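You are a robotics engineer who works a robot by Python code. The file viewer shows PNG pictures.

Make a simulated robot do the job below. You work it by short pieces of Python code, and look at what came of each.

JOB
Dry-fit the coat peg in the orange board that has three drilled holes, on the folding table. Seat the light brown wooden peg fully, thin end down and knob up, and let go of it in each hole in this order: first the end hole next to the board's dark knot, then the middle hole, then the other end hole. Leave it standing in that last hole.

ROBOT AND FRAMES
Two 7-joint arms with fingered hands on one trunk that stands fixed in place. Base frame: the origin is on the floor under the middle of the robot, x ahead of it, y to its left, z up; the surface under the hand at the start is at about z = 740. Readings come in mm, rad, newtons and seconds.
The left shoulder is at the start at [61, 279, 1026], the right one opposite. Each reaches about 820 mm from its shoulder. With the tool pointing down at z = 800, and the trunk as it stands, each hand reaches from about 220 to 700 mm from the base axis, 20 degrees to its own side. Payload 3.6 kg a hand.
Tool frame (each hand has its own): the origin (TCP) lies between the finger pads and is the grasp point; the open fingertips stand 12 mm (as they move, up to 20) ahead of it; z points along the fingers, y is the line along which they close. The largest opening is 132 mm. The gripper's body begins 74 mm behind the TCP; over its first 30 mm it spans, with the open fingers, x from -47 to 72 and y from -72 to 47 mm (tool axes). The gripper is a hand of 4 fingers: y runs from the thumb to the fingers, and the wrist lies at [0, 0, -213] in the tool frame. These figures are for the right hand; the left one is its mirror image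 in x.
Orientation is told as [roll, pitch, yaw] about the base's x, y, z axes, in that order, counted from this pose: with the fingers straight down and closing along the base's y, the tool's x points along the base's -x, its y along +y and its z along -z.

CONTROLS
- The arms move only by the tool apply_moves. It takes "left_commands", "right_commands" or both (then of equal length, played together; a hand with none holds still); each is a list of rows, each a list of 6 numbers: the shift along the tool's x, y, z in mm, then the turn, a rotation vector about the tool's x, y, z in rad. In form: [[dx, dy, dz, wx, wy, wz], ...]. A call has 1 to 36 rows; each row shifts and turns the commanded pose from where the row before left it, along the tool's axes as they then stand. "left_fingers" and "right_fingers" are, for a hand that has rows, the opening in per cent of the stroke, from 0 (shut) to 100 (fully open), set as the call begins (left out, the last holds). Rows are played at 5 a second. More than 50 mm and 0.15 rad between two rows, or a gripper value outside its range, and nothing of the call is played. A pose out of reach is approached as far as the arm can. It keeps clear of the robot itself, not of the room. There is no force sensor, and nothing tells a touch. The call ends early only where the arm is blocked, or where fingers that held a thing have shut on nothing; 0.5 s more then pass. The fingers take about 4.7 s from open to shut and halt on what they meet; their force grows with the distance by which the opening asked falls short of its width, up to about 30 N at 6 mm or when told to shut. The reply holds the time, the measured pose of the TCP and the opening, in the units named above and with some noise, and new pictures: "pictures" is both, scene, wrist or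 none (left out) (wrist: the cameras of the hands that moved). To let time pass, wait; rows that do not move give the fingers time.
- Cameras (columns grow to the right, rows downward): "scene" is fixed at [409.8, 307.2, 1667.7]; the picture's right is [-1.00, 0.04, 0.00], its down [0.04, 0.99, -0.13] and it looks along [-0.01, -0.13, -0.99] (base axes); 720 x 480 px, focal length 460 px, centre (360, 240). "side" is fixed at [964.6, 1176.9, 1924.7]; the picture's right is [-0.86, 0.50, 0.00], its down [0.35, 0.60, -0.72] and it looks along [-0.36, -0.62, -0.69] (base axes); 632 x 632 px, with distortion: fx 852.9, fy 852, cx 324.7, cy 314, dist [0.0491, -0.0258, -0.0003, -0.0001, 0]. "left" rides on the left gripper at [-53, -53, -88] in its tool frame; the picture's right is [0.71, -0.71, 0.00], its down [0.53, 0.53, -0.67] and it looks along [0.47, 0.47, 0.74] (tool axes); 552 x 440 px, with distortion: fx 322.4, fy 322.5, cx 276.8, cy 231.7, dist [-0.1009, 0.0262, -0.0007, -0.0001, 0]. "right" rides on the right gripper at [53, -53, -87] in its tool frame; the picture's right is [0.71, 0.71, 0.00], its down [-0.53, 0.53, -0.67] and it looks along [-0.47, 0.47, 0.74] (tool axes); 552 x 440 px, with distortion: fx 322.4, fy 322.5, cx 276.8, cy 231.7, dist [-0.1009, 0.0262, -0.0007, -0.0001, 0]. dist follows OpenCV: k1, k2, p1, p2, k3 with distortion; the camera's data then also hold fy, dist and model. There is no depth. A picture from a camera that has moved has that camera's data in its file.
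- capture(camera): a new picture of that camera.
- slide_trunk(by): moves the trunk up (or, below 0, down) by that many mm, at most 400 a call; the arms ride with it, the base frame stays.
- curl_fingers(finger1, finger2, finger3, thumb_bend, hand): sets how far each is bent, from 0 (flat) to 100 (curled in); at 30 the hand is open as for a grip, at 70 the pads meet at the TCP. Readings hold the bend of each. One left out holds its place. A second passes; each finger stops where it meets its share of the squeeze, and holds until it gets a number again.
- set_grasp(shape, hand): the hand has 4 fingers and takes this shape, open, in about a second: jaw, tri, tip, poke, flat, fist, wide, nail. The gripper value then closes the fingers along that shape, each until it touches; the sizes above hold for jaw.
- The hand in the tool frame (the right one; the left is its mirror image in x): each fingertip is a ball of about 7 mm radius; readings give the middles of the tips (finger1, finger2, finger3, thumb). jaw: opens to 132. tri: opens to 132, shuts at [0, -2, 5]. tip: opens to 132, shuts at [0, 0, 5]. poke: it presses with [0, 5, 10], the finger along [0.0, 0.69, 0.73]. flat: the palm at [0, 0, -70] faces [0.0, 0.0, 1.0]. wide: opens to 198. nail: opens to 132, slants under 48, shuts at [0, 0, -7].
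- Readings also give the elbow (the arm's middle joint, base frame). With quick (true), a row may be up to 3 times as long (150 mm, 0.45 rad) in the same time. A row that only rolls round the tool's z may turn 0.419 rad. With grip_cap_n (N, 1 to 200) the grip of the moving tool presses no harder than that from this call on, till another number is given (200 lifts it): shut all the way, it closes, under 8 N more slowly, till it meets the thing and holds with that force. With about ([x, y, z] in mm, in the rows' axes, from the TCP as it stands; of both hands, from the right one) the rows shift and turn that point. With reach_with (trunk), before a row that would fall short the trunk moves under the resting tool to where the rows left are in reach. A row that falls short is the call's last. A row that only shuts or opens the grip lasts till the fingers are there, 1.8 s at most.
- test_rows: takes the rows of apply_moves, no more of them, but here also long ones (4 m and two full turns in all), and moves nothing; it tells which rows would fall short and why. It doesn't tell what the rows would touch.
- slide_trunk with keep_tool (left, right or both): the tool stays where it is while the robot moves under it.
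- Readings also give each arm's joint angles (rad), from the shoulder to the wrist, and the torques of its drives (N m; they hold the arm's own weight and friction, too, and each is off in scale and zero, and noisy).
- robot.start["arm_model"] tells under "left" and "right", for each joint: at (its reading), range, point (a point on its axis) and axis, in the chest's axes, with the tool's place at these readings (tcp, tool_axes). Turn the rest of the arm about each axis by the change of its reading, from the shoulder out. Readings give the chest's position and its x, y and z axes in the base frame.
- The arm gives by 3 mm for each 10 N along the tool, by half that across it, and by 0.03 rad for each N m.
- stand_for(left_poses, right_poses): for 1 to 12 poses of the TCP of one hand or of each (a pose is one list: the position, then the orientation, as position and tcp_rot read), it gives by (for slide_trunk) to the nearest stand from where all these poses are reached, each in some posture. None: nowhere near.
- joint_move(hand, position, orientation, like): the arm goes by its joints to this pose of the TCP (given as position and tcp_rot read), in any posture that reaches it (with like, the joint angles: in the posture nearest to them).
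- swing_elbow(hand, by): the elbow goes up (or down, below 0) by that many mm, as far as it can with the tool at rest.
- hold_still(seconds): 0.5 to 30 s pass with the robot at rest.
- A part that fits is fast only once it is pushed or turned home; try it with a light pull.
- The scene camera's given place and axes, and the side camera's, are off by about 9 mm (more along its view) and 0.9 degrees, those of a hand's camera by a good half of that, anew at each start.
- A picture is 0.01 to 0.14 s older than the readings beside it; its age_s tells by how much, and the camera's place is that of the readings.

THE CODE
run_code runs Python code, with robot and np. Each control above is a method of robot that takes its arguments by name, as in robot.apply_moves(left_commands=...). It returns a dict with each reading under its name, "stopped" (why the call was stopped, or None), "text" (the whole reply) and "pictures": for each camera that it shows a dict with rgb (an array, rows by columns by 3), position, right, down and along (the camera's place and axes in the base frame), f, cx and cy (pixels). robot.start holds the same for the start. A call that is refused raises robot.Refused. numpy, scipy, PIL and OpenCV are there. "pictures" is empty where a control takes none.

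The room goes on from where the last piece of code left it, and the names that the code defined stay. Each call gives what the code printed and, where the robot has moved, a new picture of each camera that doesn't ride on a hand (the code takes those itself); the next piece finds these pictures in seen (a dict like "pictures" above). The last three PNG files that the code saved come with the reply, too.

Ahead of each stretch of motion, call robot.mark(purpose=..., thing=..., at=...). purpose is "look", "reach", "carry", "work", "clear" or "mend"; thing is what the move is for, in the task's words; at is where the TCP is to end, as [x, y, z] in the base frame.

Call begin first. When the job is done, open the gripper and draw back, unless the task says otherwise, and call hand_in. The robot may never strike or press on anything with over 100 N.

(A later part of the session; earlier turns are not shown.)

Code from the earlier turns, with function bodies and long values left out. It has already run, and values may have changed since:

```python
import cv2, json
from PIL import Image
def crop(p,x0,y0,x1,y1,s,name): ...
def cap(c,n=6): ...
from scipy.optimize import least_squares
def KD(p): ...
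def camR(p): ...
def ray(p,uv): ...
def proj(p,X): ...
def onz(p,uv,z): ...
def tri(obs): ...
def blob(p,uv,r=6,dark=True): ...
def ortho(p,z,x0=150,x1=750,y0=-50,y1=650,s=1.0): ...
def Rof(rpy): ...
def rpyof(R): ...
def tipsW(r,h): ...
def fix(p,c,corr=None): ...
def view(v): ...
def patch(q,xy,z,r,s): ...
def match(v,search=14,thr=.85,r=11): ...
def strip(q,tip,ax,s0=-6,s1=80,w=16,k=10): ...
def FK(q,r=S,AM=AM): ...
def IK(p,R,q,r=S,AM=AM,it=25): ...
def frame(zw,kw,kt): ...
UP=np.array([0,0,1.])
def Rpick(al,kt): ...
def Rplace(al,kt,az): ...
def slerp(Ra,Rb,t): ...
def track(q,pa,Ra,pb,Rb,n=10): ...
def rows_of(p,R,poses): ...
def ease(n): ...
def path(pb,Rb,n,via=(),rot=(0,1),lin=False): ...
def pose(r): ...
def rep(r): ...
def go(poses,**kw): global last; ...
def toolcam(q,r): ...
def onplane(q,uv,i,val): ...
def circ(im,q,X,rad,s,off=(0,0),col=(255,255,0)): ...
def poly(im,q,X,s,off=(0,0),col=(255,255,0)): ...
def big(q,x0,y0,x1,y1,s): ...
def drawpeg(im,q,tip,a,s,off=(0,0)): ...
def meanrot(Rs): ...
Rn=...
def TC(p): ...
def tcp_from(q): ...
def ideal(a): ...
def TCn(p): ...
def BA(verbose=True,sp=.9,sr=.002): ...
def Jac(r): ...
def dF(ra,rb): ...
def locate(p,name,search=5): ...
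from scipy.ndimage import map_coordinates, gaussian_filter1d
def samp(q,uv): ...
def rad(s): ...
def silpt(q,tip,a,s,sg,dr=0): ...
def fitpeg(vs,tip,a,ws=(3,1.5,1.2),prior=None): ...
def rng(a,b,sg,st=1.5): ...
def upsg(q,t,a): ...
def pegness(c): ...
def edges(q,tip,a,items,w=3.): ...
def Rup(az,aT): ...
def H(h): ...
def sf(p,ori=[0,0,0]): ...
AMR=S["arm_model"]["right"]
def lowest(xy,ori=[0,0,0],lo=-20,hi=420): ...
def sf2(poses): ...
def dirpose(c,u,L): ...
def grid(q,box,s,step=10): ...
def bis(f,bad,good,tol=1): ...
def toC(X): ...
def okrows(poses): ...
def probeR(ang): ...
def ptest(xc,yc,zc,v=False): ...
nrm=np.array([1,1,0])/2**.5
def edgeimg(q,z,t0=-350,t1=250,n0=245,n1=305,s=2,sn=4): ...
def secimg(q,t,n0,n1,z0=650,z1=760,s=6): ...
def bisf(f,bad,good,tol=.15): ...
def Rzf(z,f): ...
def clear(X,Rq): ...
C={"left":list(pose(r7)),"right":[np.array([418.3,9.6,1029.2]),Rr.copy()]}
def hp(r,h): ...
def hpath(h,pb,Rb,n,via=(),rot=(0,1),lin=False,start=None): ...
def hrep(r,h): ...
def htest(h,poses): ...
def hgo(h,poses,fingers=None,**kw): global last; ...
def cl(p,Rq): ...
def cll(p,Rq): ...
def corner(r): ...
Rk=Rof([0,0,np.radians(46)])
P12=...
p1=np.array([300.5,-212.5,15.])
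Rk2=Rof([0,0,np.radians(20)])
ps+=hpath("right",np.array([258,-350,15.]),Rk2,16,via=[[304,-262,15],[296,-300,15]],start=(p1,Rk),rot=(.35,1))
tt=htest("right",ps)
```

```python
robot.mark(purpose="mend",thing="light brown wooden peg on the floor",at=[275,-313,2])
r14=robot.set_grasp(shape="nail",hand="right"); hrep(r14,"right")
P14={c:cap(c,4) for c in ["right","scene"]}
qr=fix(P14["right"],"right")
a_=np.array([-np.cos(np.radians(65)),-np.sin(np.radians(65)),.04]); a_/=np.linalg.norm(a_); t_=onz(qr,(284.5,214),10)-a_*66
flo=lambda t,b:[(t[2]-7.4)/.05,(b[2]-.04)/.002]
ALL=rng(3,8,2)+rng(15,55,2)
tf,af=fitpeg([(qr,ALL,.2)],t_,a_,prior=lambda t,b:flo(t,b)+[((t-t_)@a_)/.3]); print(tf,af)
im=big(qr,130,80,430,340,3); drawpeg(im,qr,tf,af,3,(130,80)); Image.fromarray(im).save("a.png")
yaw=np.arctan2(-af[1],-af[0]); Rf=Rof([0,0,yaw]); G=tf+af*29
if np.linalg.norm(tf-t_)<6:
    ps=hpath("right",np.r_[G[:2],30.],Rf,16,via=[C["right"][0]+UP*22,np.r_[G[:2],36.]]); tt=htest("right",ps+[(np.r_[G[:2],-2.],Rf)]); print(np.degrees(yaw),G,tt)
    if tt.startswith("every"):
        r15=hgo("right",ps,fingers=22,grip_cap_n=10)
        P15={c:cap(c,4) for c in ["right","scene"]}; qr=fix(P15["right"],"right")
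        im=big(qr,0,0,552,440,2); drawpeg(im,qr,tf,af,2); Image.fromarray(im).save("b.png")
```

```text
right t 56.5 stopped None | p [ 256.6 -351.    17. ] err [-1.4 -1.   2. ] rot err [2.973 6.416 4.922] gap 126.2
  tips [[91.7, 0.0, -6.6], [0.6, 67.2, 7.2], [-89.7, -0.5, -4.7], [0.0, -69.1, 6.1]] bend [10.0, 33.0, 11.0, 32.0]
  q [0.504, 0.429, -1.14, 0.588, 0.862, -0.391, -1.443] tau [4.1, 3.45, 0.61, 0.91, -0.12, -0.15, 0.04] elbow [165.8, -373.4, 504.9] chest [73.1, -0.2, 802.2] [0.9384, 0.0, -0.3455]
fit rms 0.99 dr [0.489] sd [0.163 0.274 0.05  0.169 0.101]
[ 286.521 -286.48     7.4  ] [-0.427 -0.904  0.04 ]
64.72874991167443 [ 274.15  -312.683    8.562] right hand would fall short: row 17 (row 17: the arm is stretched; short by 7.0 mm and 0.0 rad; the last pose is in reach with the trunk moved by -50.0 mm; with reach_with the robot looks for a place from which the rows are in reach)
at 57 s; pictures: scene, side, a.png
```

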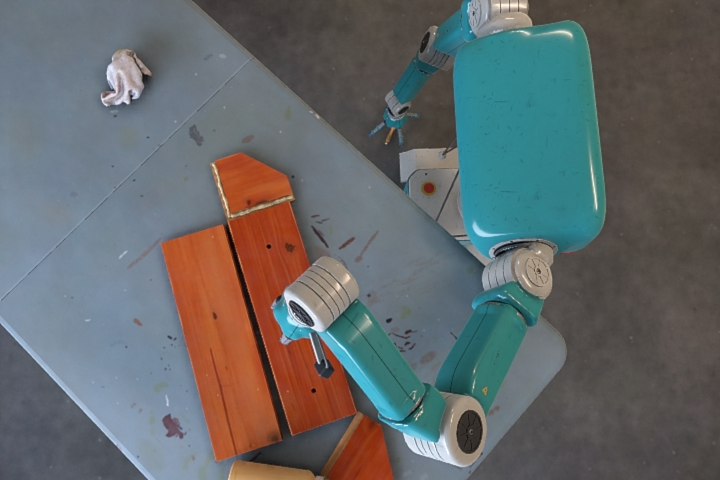

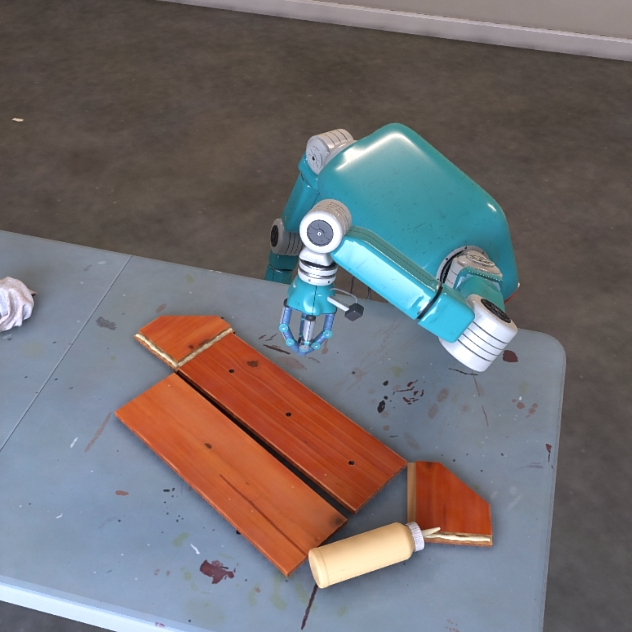

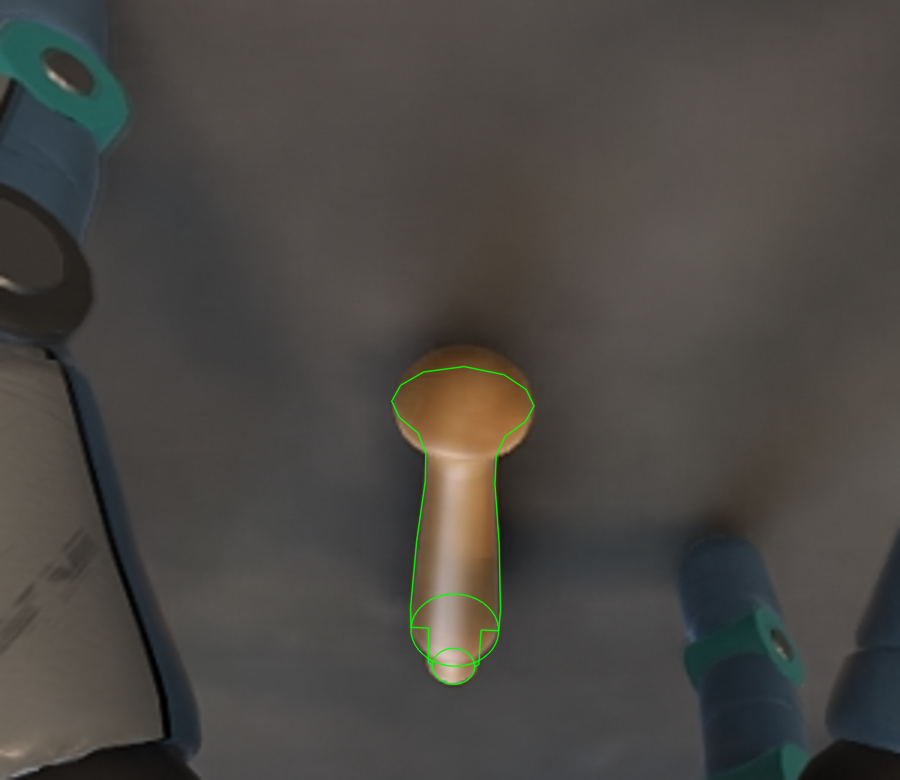

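```python
r15=hgo("right",ps,fingers=22,grip_cap_n=10)
P15={c:cap(c,4) for c in ["right","scene"]}; qr=fix(P15["right"],"right")
im=big(qr,0,0,552,440,2); drawpeg(im,qr,tf,af,2); Image.fromarray(im).save("b.png")
def cl2(p,Rq): return sf2([list(p)+list(rpyof(Rq))]) is not None
print("extent z",bisf(lambda z:cl2([225,-200,z],Rof([0,0,np.radians(45)])),225,290)-243.6)
```

```text
right t 62.8 stopped None | p [ 273.7 -313.1   32.6] err [-0.45  -0.417  2.6  ] rot err [ 1.759  1.38  -1.729] gap 29.3
  tips [[95.2, -0.4, -8.9], [0.8, 21.9, -6.1], [-94.7, 0.3, -8.8], [0.8, -22.8, -6.0]] bend [5.0, 66.0, 6.0, 55.0]
  q [0.586, 0.48, -1.358, 0.771, 0.735, -0.461, -1.838] tau [4.94, 3.42, 1.01, 1.33, 0.09, 0.03, -0.08] elbow [188.9, -384.7, 517.1] chest [73.0, -0.2, 802.8] [0.9388, 0.0, -0.3446]
extent z -1.1439453124999943
at 63 s; pictures: scene, side, b.png
```

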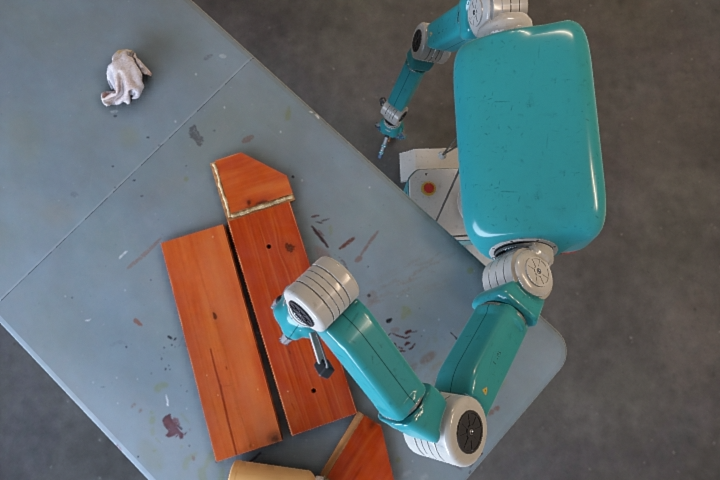

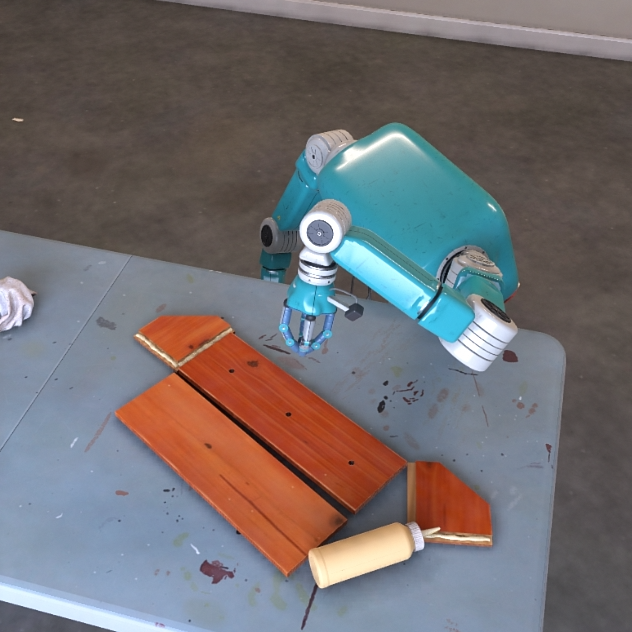

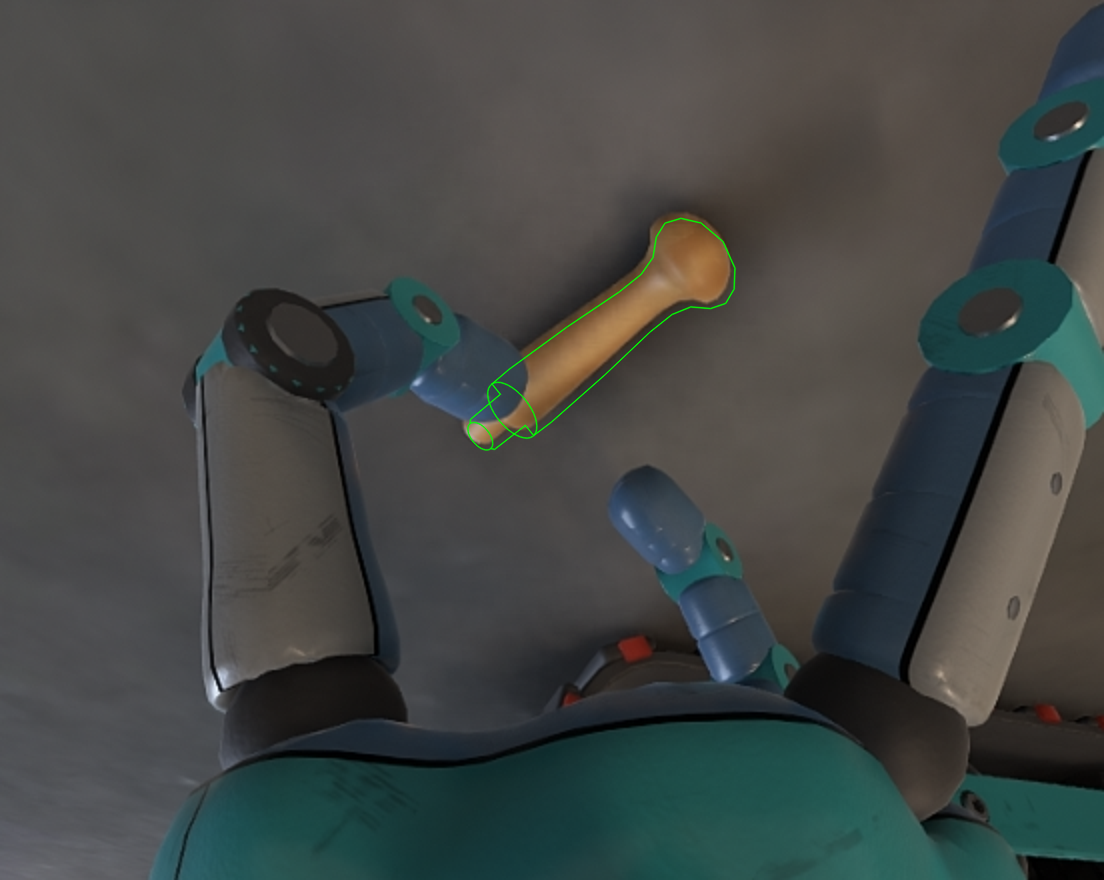

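```python
Mx=np.diag([-1.,1,1]); RnR=Mx@Rn@np.diag([-1.,1,1])
def TCR(p):
    q=dict(p); q["position"]=np.array([53.2,-53.2,-87.4]); q["right"],q["down"],q["along"]=RnR.T; return fix(q,"right")
t=TCR(P12["right"]); im=big(t,130,80,430,340,3)
for X in ideal(27.6): circ(im,t,X,7,3,(130,80))
Image.fromarray(im).save("c.png")
t2,a2=fitpeg([(fix(P14["right"],"right"),ALL,.4),(fix(P15["right"],"right"),rng(28,56,2),.4)],tf,af,prior=lambda t,b:flo(t,b)+[((t-tf)@af)/.3]); print(t2,a2)
tf,af=t2,a2; yaw=np.arctan2(-af[1],-af[0]); Rf=Rof([0,0,yaw]); G=tf+af*26
r16=robot.set_grasp(shape="tip",hand="right")
ps=hpath("right",np.r_[G[:2]+[.4,.4],11.],Rf,17,via=[np.r_[G[:2],30.]]*2); tt=htest("right",ps); print(tt)
if tt.startswith("every"):
    r17=hgo("right",ps,fingers=20,grip_cap_n=10)
    P17={c:cap(c,6) for c in ["right"]}; qr=fix(P17["right"],"right")
    im=big(qr,180,110,420,290,5); drawpeg(im,qr,tf,af,5,(180,110))
    for X in ideal(r17["right_finger_gap"]/2+7)[[1,3]]: circ(im,TCR(qr),X,7,5,(180,110))
    Image.fromarray(im).save("b.png")
    t=TCR(qr); Rc=camR(qr)@camR(t).T; print("tcp by camera",qr["position"]-Rc@t["position"])
```

```text
fit rms 1.01 dr [ 0.444 -0.19 ] sd [0.221 0.285 0.051 0.309 0.106]
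[ 286.483 -286.492    7.391] [-0.425 -0.905  0.04 ]
every row is in reach
right t 71.6 stopped None | p [ 274.9 -310.2   12.6] err [-0.944 -0.59   1.6  ] rot err [2.598 3.201 4.079] gap 26.6
  tips [[95.2, -0.4, -8.9], [0.0, 20.0, 5.0], [-94.7, 0.3, -8.8], [0.3, -19.7, 4.7]] bend [5.0, 62.0, 6.0, 62.0]
  q [0.611, 0.335, -1.372, 0.48, 0.981, -0.36, -2.107] tau [5.24, 2.32, 0.71, 1.18, 0.1, 0.1, -0.08] elbow [193.0, -340.1, 505.1] chest [72.8, -0.0, 802.9] [0.9388, -0.0001, -0.3444]
tcp by camera [ 275.205 -309.807   12.728]
at 72 s; pictures: scene, side, c.png, b.png
```

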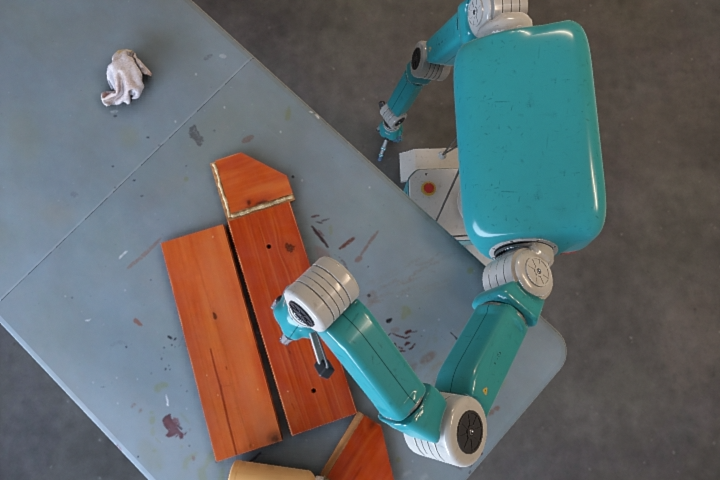

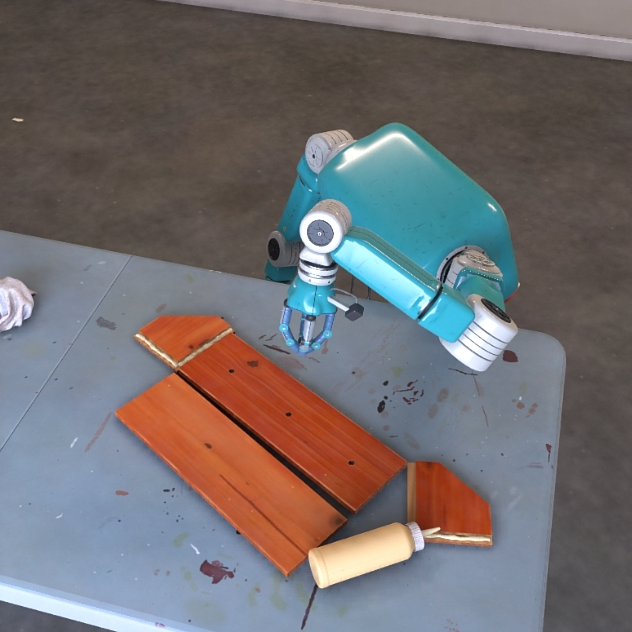

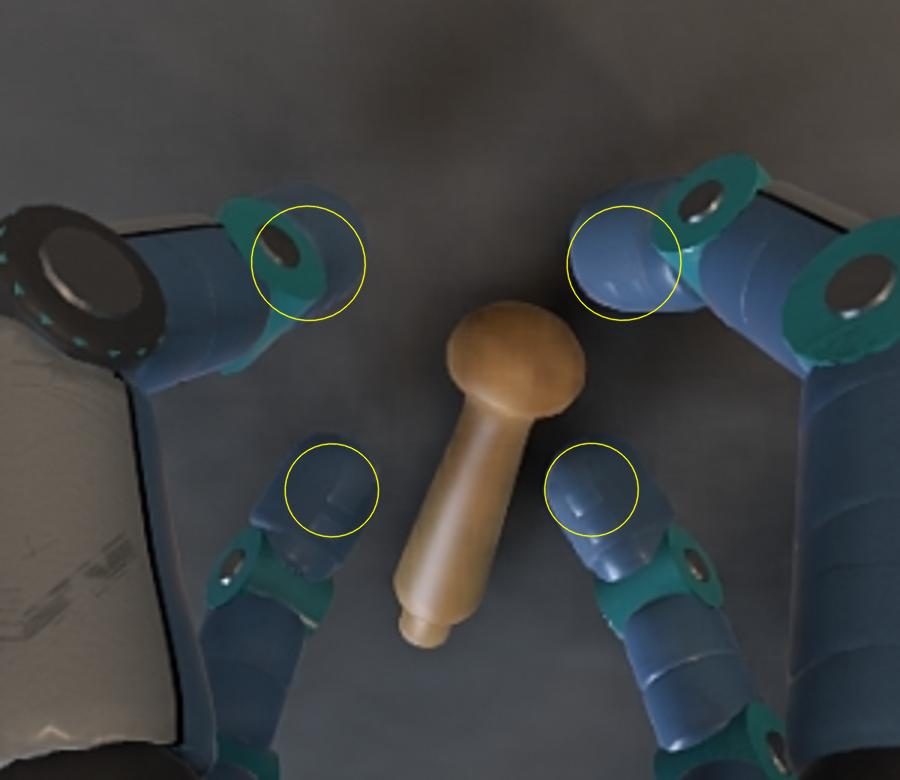

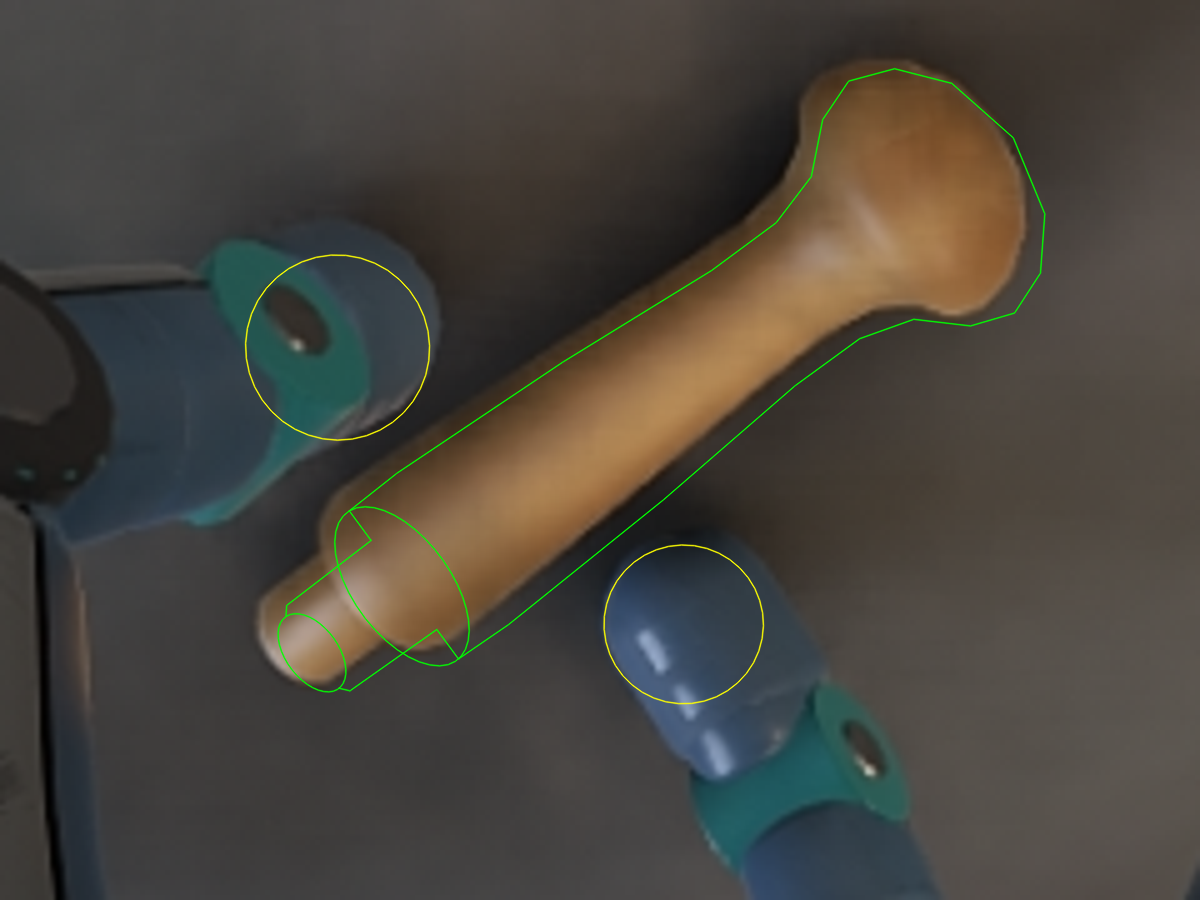

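```python
robot.mark(purpose="mend",thing="light brown wooden peg, pick up from the floor",at=(C["right"][0]+UP*22).round().tolist())
r18=hgo("right",[tuple(C["right"])]*6,fingers=0,grip_cap_n=5)
P18={"right":cap("right",6)}
if r18["right_finger_gap"]>8:
    r19=hgo("right",hpath("right",C["right"][0]+UP*22,Rf,4))
    P19={"right":cap("right",6)}
    r20=robot.hold_still(seconds=4); hrep(r20,"right"); P20={"right":cap("right",6)}
    box=(210,110,400,270)
    a,b,c=[big(p["right"],*box,3) for p in(P18,P19,P20)]
    Image.fromarray(np.vstack([np.hstack([a,b]),np.hstack([c,np.clip(128+3*(c.astype(int)-b),0,255).astype(np.uint8)])])).save("a.png")
```

```text
right t 74.0 stopped None | p [ 273.9 -310.4   13.4] err [-1.944 -0.79   2.4  ] rot err [3.445 5.014 4.08 ] gap 8.2
  tips [[82.3, -0.5, 1.3], [-0.2, 13.6, 5.5], [-86.9, -0.4, -2.5], [-1.0, -8.7, 5.1]] bend [20.0, 65.0, 15.0, 69.0]
  q [0.611, 0.339, -1.372, 0.487, 0.979, -0.363, -2.103] tau [5.49, 3.2, 0.99, 0.67, -0.16, 0.29, -0.03] elbow [191.5, -340.8, 502.2] chest [72.8, -0.0, 802.9] [0.9388, -0.0001, -0.3444]
right t 75.2 stopped None | p [ 274.9 -310.7   34.7] err [-0.944 -1.09   1.7  ] rot err [2.176 2.294 3.078] gap 7.0
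  tips [[82.3, 0.0, 0.5], [-0.2, 13.6, 5.5], [-86.9, -0.4, -2.5], [-0.4, -9.0, 6.5]] bend [20.0, 65.0, 15.0, 69.0]
  q [0.59, 0.487, -1.365, 0.798, 0.717, -0.478, -1.815] tau [4.53, 3.75, 1.14, 1.23, 0.06, -0.01, -0.12] elbow [191.3, -384.3, 515.2] chest [73.0, -0.2, 802.9] [0.9388, 0.0, -0.3445]
right t 79.3 stopped None | p [ 275.  -310.7   34.5] err [-0.844 -1.09   1.5  ] rot err [2.6   3.2   3.079] gap 6.9
  tips [[82.3, 0.0, 0.5], [0.0, 14.9, 5.6], [-86.9, -0.4, -2.5], [0.3, -8.2, 6.1]] bend [20.0, 65.0, 15.0, 69.0]
  q [0.592, 0.485, -1.367, 0.794, 0.721, -0.476, -1.819] tau [4.8, 3.99, 1.09, 1.25, -0.02, -0.05, -0.05] elbow [187.0, -384.9, 516.3] chest [73.0, -0.2, 802.8] [0.9388, 0.0, -0.3446]
at 79 s; pictures: scene, side, a.png
```

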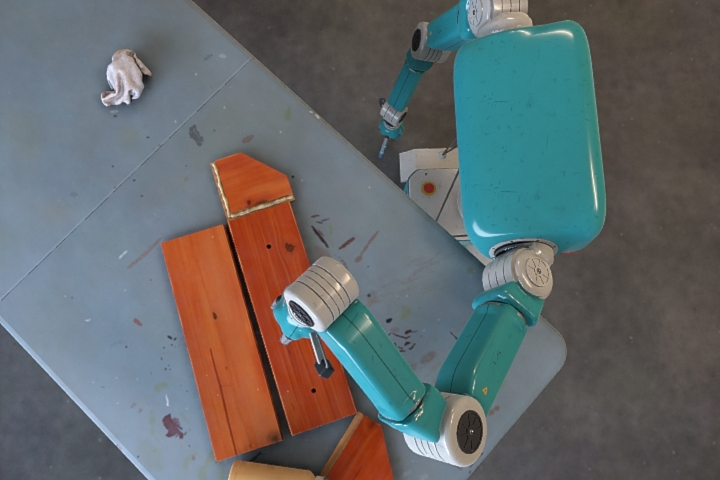

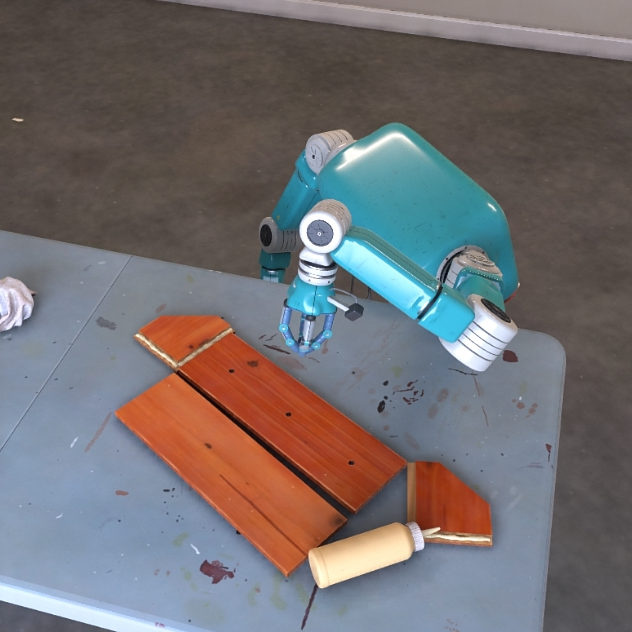

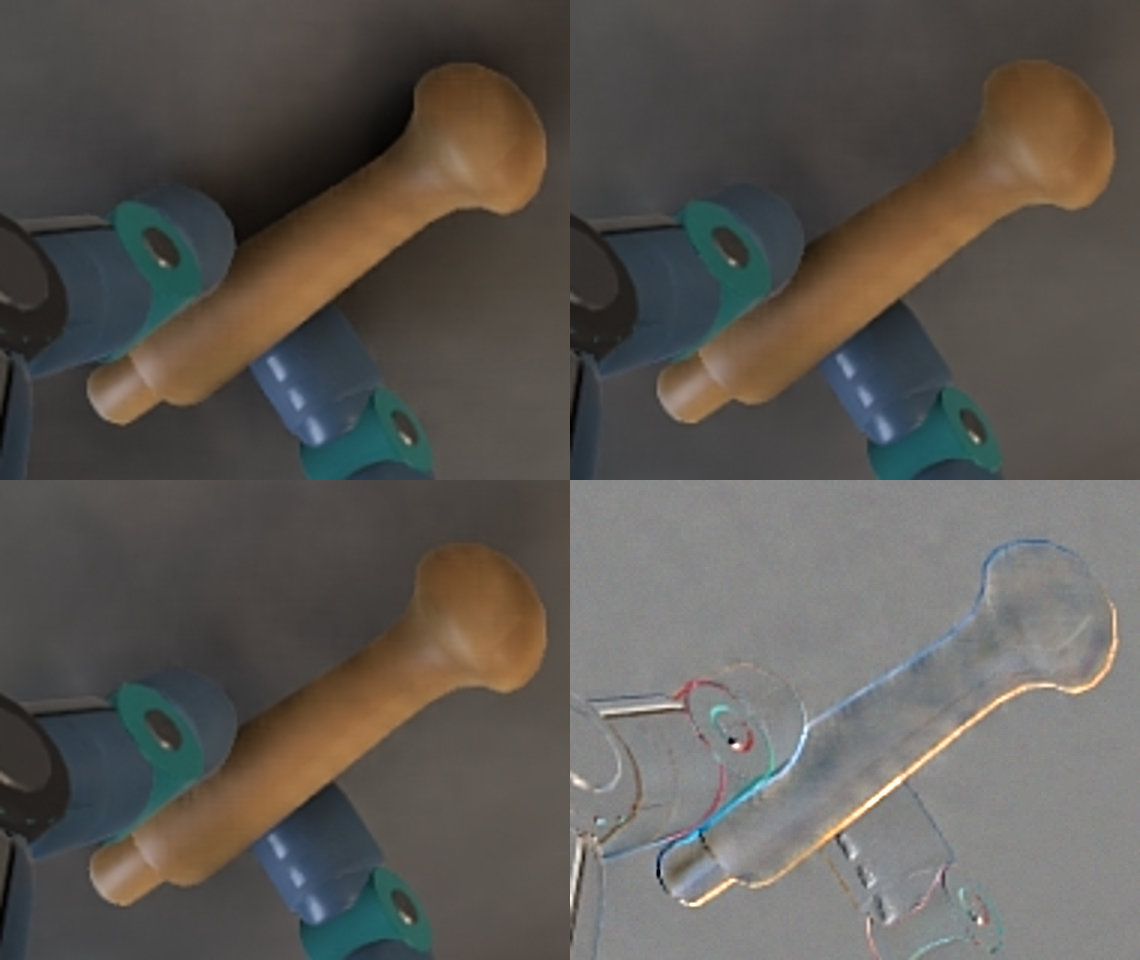

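```python
def shift(a,b,box):
    A_=a["rgb"].astype(np.float32); B_=b["rgb"].astype(np.float32)
    x0,y0,x1,y1=box; yy,xx=np.mgrid[y0:y1,x0:x1].astype(np.float32)
    A_=cv2.GaussianBlur(A_,(0,0),1); B_=cv2.GaussianBlur(B_,(0,0),1)
    f=lambda s:np.stack([map_coordinates(B_[...,k],[yy+s[1],xx+s[0]],order=1)-A_[y0:y1,x0:x1,k] for k in range(3)]).ravel()
    return least_squares(f,[.1,.1],diff_step=.2).x
BX={"knob":(343,125,398,186),"tenon":(235,222,270,255),"thumb":(254,182,274,202),"f2":(336,243,356,263)}
seq=[P19["right"],P20["right"]]
for i in range(3):
    r=robot.hold_still(seconds=3); seq.append(cap("right",4)); print(r["clock"],r["right_finger_gap"],r["right_fingertips"],r["right_bend"])
for s in seq[1:]: print({k:shift(seq[0],s,b).round(2) for k,b in BX.items()})
Image.fromarray(np.vstack([big(seq[0],220,160,360,260,6),big(seq[-1],220,160,360,260,6)])).save("a.png")
```

```text
84.4 6.9 [[82.3, 0.0, 0.5], [0.0, 14.9, 5.6], [-86.9, -0.4, -2.5], [0.3, -8.2, 6.1]] [20.0, 65.0, 15.0, 69.0]
87.5 6.9 [[82.3, 0.0, 0.5], [0.0, 14.9, 5.6], [-86.9, -0.4, -2.5], [0.3, -8.2, 6.1]] [20.0, 65.0, 15.0, 69.0]
90.5 6.9 [[82.3, 0.0, 0.5], [0.0, 14.9, 5.6], [-86.9, -0.4, -2.5], [0.3, -8.2, 6.1]] [20.0, 65.0, 15.0, 69.0]
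{'knob': array([0.74, 0.83]), 'tenon': array([0.81, 0.74]), 'thumb': array([0.9 , 0.88]), 'f2': array([0.46, 0.29])}
{'knob': array([0.74, 0.86]), 'tenon': array([0.84, 0.73]), 'thumb': array([0.91, 0.9 ]), 'f2': array([0.45, 0.27])}
{'knob': array([0.71, 1.04]), 'tenon': array([0.98, 0.7 ]), 'thumb': array([0.98, 0.98]), 'f2': array([0.48, 0.2 ])}
{'knob': array([0.71, 1.04]), 'tenon': array([0.98, 0.7 ]), 'thumb': array([0.98, 0.99]), 'f2': array([0.48, 0.19])}
at 91 s; pictures: scene, side, a.png
```

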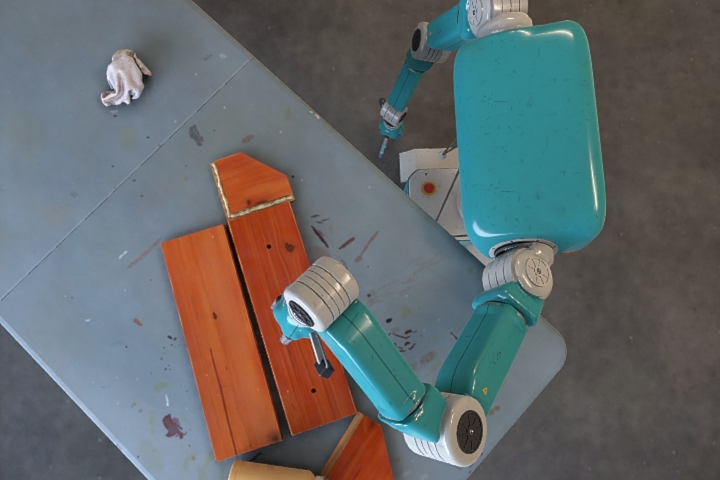

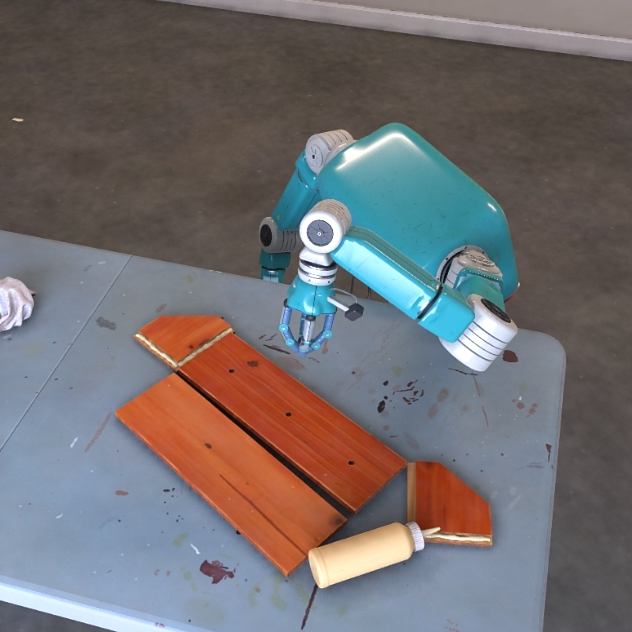

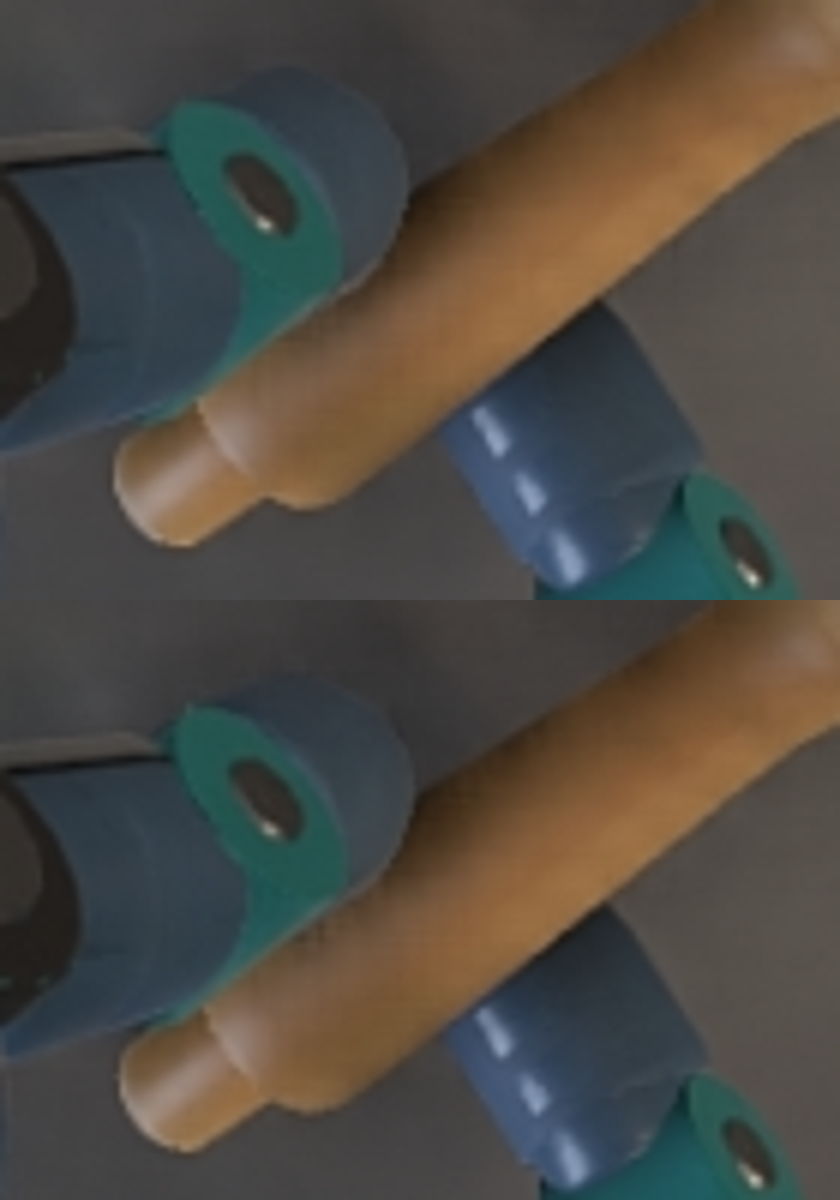

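```python
RH=Rof([0,0,np.radians(-70)]); PH=np.array([450,125,840.])
ps=hpath("right",np.array([305,-335,120.]),RH,28,via=[[295,-330,45],[305,-335,70]]); tt=htest("right",ps); print(tt)
robot.mark(purpose="mend",thing="light brown wooden peg, back up to the table",at=PH.tolist())
if tt.startswith("every"):
    r21=hgo("right",ps); s=cap("right",4); seq.append(s)
    print({k:shift(seq[0],s,b).round(2) for k,b in BX.items()})
    Image.fromarray(np.vstack([big(seq[-2],210,110,410,270,4),big(seq[-1],210,110,410,270,4)])).save("a.png")
```

```text
every row is in reach
right t 98.5 stopped None | p [ 303.9 -335.7  121.9] err [-1.1 -0.7  1.9] rot err [2.043 6.068 1.74 ] gap 6.9
  tips [[82.3, 0.0, 0.5], [0.0, 14.9, 5.6], [-86.9, -0.4, -2.5], [0.3, -8.2, 6.1]] bend [20.0, 65.0, 15.0, 69.0]
  q [0.218, 0.494, -0.473, 1.326, 0.419, -1.011, 0.051] tau [2.63, 4.77, 1.8, 3.72, 0.01, -0.12, -0.03] elbow [91.4, -414.5, 513.2] chest [72.9, -0.2, 802.8] [0.9388, 0.0, -0.3445]
{'knob': array([ 1.76, -0.63]), 'tenon': array([1.2 , 2.33]), 'thumb': array([0.69, 0.47]), 'f2': array([1.46, 0.51])}
at 99 s; pictures: scene, side, a.png
```

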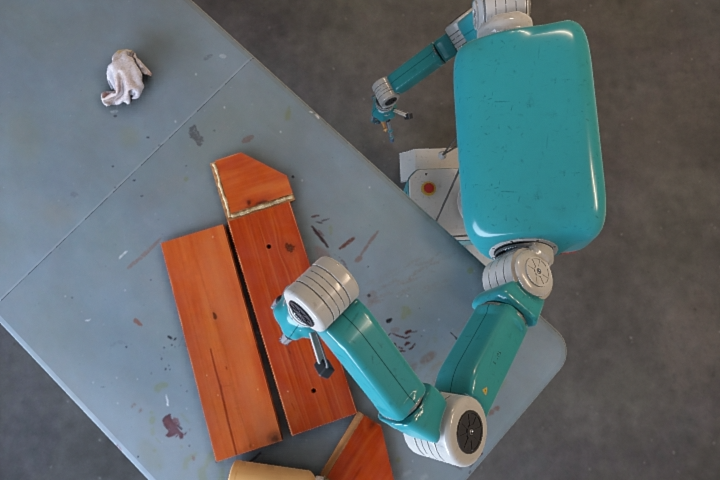

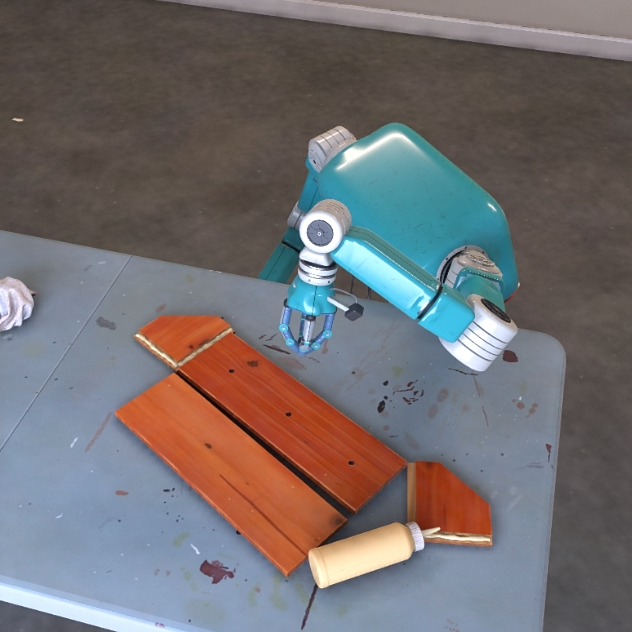

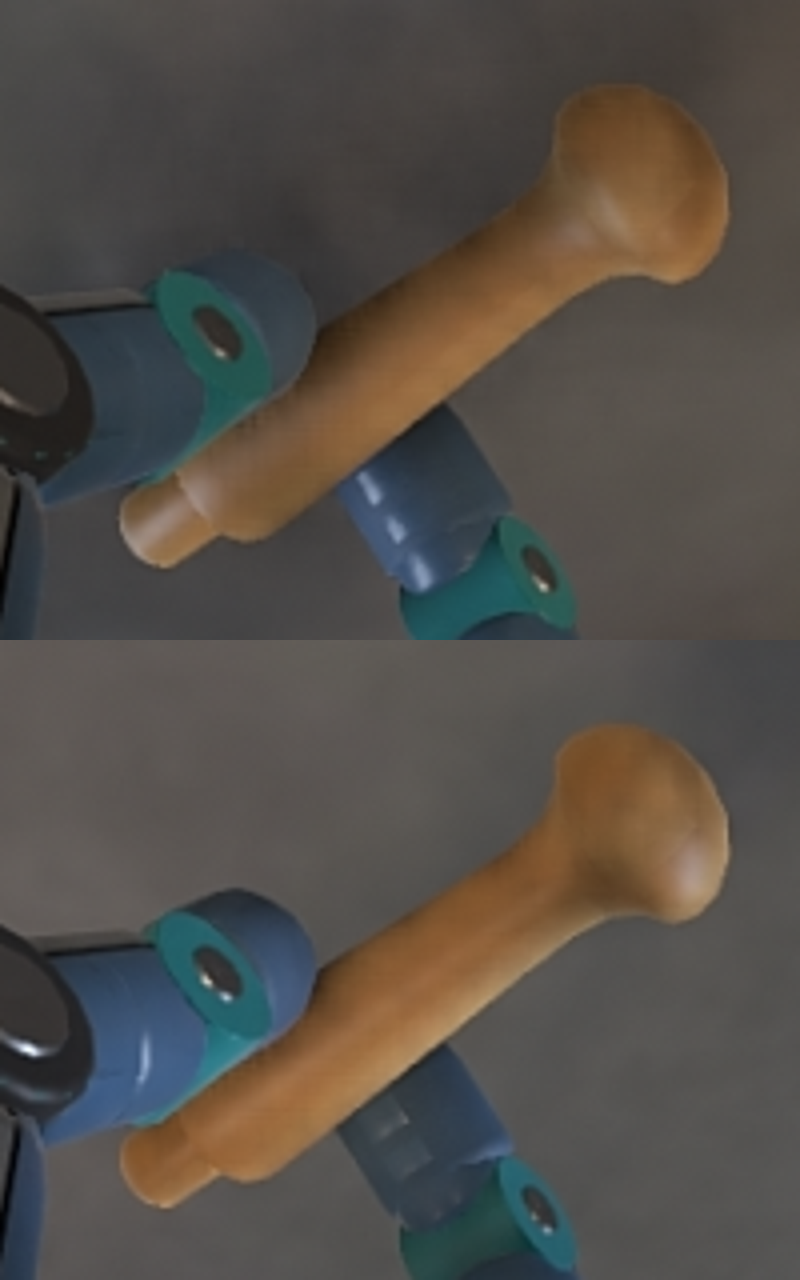

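```python
r22=robot.slide_trunk(by=212,keep_tool="left"); C["right"][0]=C["right"][0]+UP*212
hrep(r22,"left"); hrep(r22,"right"); print(r22["text"].split("\n")[-4:])
seq.append(cap("right",4))
Image.fromarray(np.vstack([big(seq[-2],210,110,410,270,4),big(seq[-1],210,110,410,270,4)])).save("a.png")
ps=hpath("right",PH,RH,36,via=[[330,-335,700],[370,-280,930],[430,-20,880]])
print(np.array([[np.linalg.norm(r[:3]),np.linalg.norm(r[3:])] for r in rows_of(*C["right"],ps)]).max(0)); print(htest("right",ps))
q=np.array(r22["right_joint angles"])
for i,(p_,R_) in enumerate(ps):
    q,e=IK(p_,R_,q,r22,AMR)
    if i%3==2: pts=FK(q,r22,AMR)[2]; print(p_.round(),"n",(p_@nrm).round(),"elbow",pts[3].round(),q.round(2),round(e,3))
```

```text
left t 104.4 stopped None | p [512.9 329.3 909.8] err [-0.667  0.238 -0.972] rot err [-0.993  3.409 -2.306] gap 9.0
  tips [[-5.4, 0.4, 4.2], [-0.6, 8.9, 3.9], [8.7, -0.3, 3.4], [0.2, -10.2, 4.5]] bend [71.0, 69.0, 70.0, 67.0]
  q [1.784, 1.333, -1.501, 1.904, -1.614, 1.433, 2.018] tau [8.33, 2.29, 5.44, -1.67, -0.21, 0.11, -0.04] elbow [251.6, 506.3, 1130.8] chest [22.5, 0.2, 1015.3] [0.9949, 0.0, -0.1013]
right t 104.4 stopped None | p [ 304.9 -334.8  333. ] err [-0.1  0.2  1. ] rot err [ 0.688 -1.878  4.73 ] gap 6.9
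  tips [[82.3, 0.0, 0.5], [0.0, 14.9, 5.6], [-86.9, -0.4, -2.5], [0.3, -8.2, 6.1]] bend [20.0, 65.0, 15.0, 69.0]
  q [0.133, 0.414, -0.494, 1.138, 0.447, -1.002, -0.042] tau [4.68, 4.65, 1.72, 3.86, -0.1, -0.13, 0.04] elbow [82.5, -394.4, 727.1] chest [22.5, 0.2, 1015.3] [0.9949, 0.0, -0.1013]
['right_elbow: [82.5, -394.4, 727.1]', 'trunk travel left (down, up): [-293.0, 383.0]', 'chest position: [22.5, 0.2, 1015.3]', 'chest axes: [[0.9949, 0.0, -0.1013], [0.0, 1.0, 0.0], [0.1013, 0.0, 0.9949]]']
[39.513  0.   ]
every row is in reach
[ 307. -335.  365.] n -19.0 elbow [  71. -408.  729.] [ 0.1   0.46 -0.48  1.3   0.45 -1.11  0.  ] 0.0
[ 314. -332.  454.] n -13.0 elbow [  58. -441.  745.] [ 0.05  0.57 -0.44  1.68  0.5  -1.39  0.1 ] 0.0
[ 326. -321.  569.] n 4.0 elbow [  80. -474.  769.] [ 0.12  0.7  -0.39  2.02  0.65 -1.69  0.27] 0.0
[ 341. -297.  676.] n 31.0 elbow [ 152. -506.  822.] [ 0.37  0.88 -0.46  2.22  0.96 -1.86  0.57] 0.0
[ 358. -259.  759.] n 70.0 elbow [ 235. -512.  906.] [ 0.78  1.02 -0.67  2.27  1.3  -1.83  0.87] 0.0
[ 376. -207.  817.] n 120.0 elbow [ 296. -480.  977.] [ 1.17  1.01 -0.89  2.21  1.51 -1.76  1.04] 0.0
[ 394. -143.  852.] n 178.0 elbow [ 339. -425. 1030.] [ 1.46  0.88 -1.08  2.06  1.62 -1.69  1.13] 0.0
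[413. -71. 866.] n 241.0 elbow [ 365. -356. 1065.] [ 1.65  0.7  -1.22  1.85  1.68 -1.61  1.16] 0.0
[429.   4. 865.] n 306.0 elbow [ 374. -280. 1080.] [ 1.77  0.47 -1.31  1.59  1.71 -1.55  1.13] 0.0
[441.  70. 854.] n 362.0 elbow [ 367. -210. 1079.] [ 1.84  0.26 -1.37  1.3   1.74 -1.51  1.06] 0.0
[448. 111. 844.] n 396.0 elbow [ 353. -162. 1073.] [ 1.88  0.1  -1.4   1.07  1.76 -1.49  0.99] 0.0
[450. 125. 840.] n 407.0 elbow [ 346. -145. 1071.] [ 1.89  0.05 -1.41  0.99  1.78 -1.49  0.95] 0.0
at 105 s; pictures: scene, side, a.png
```

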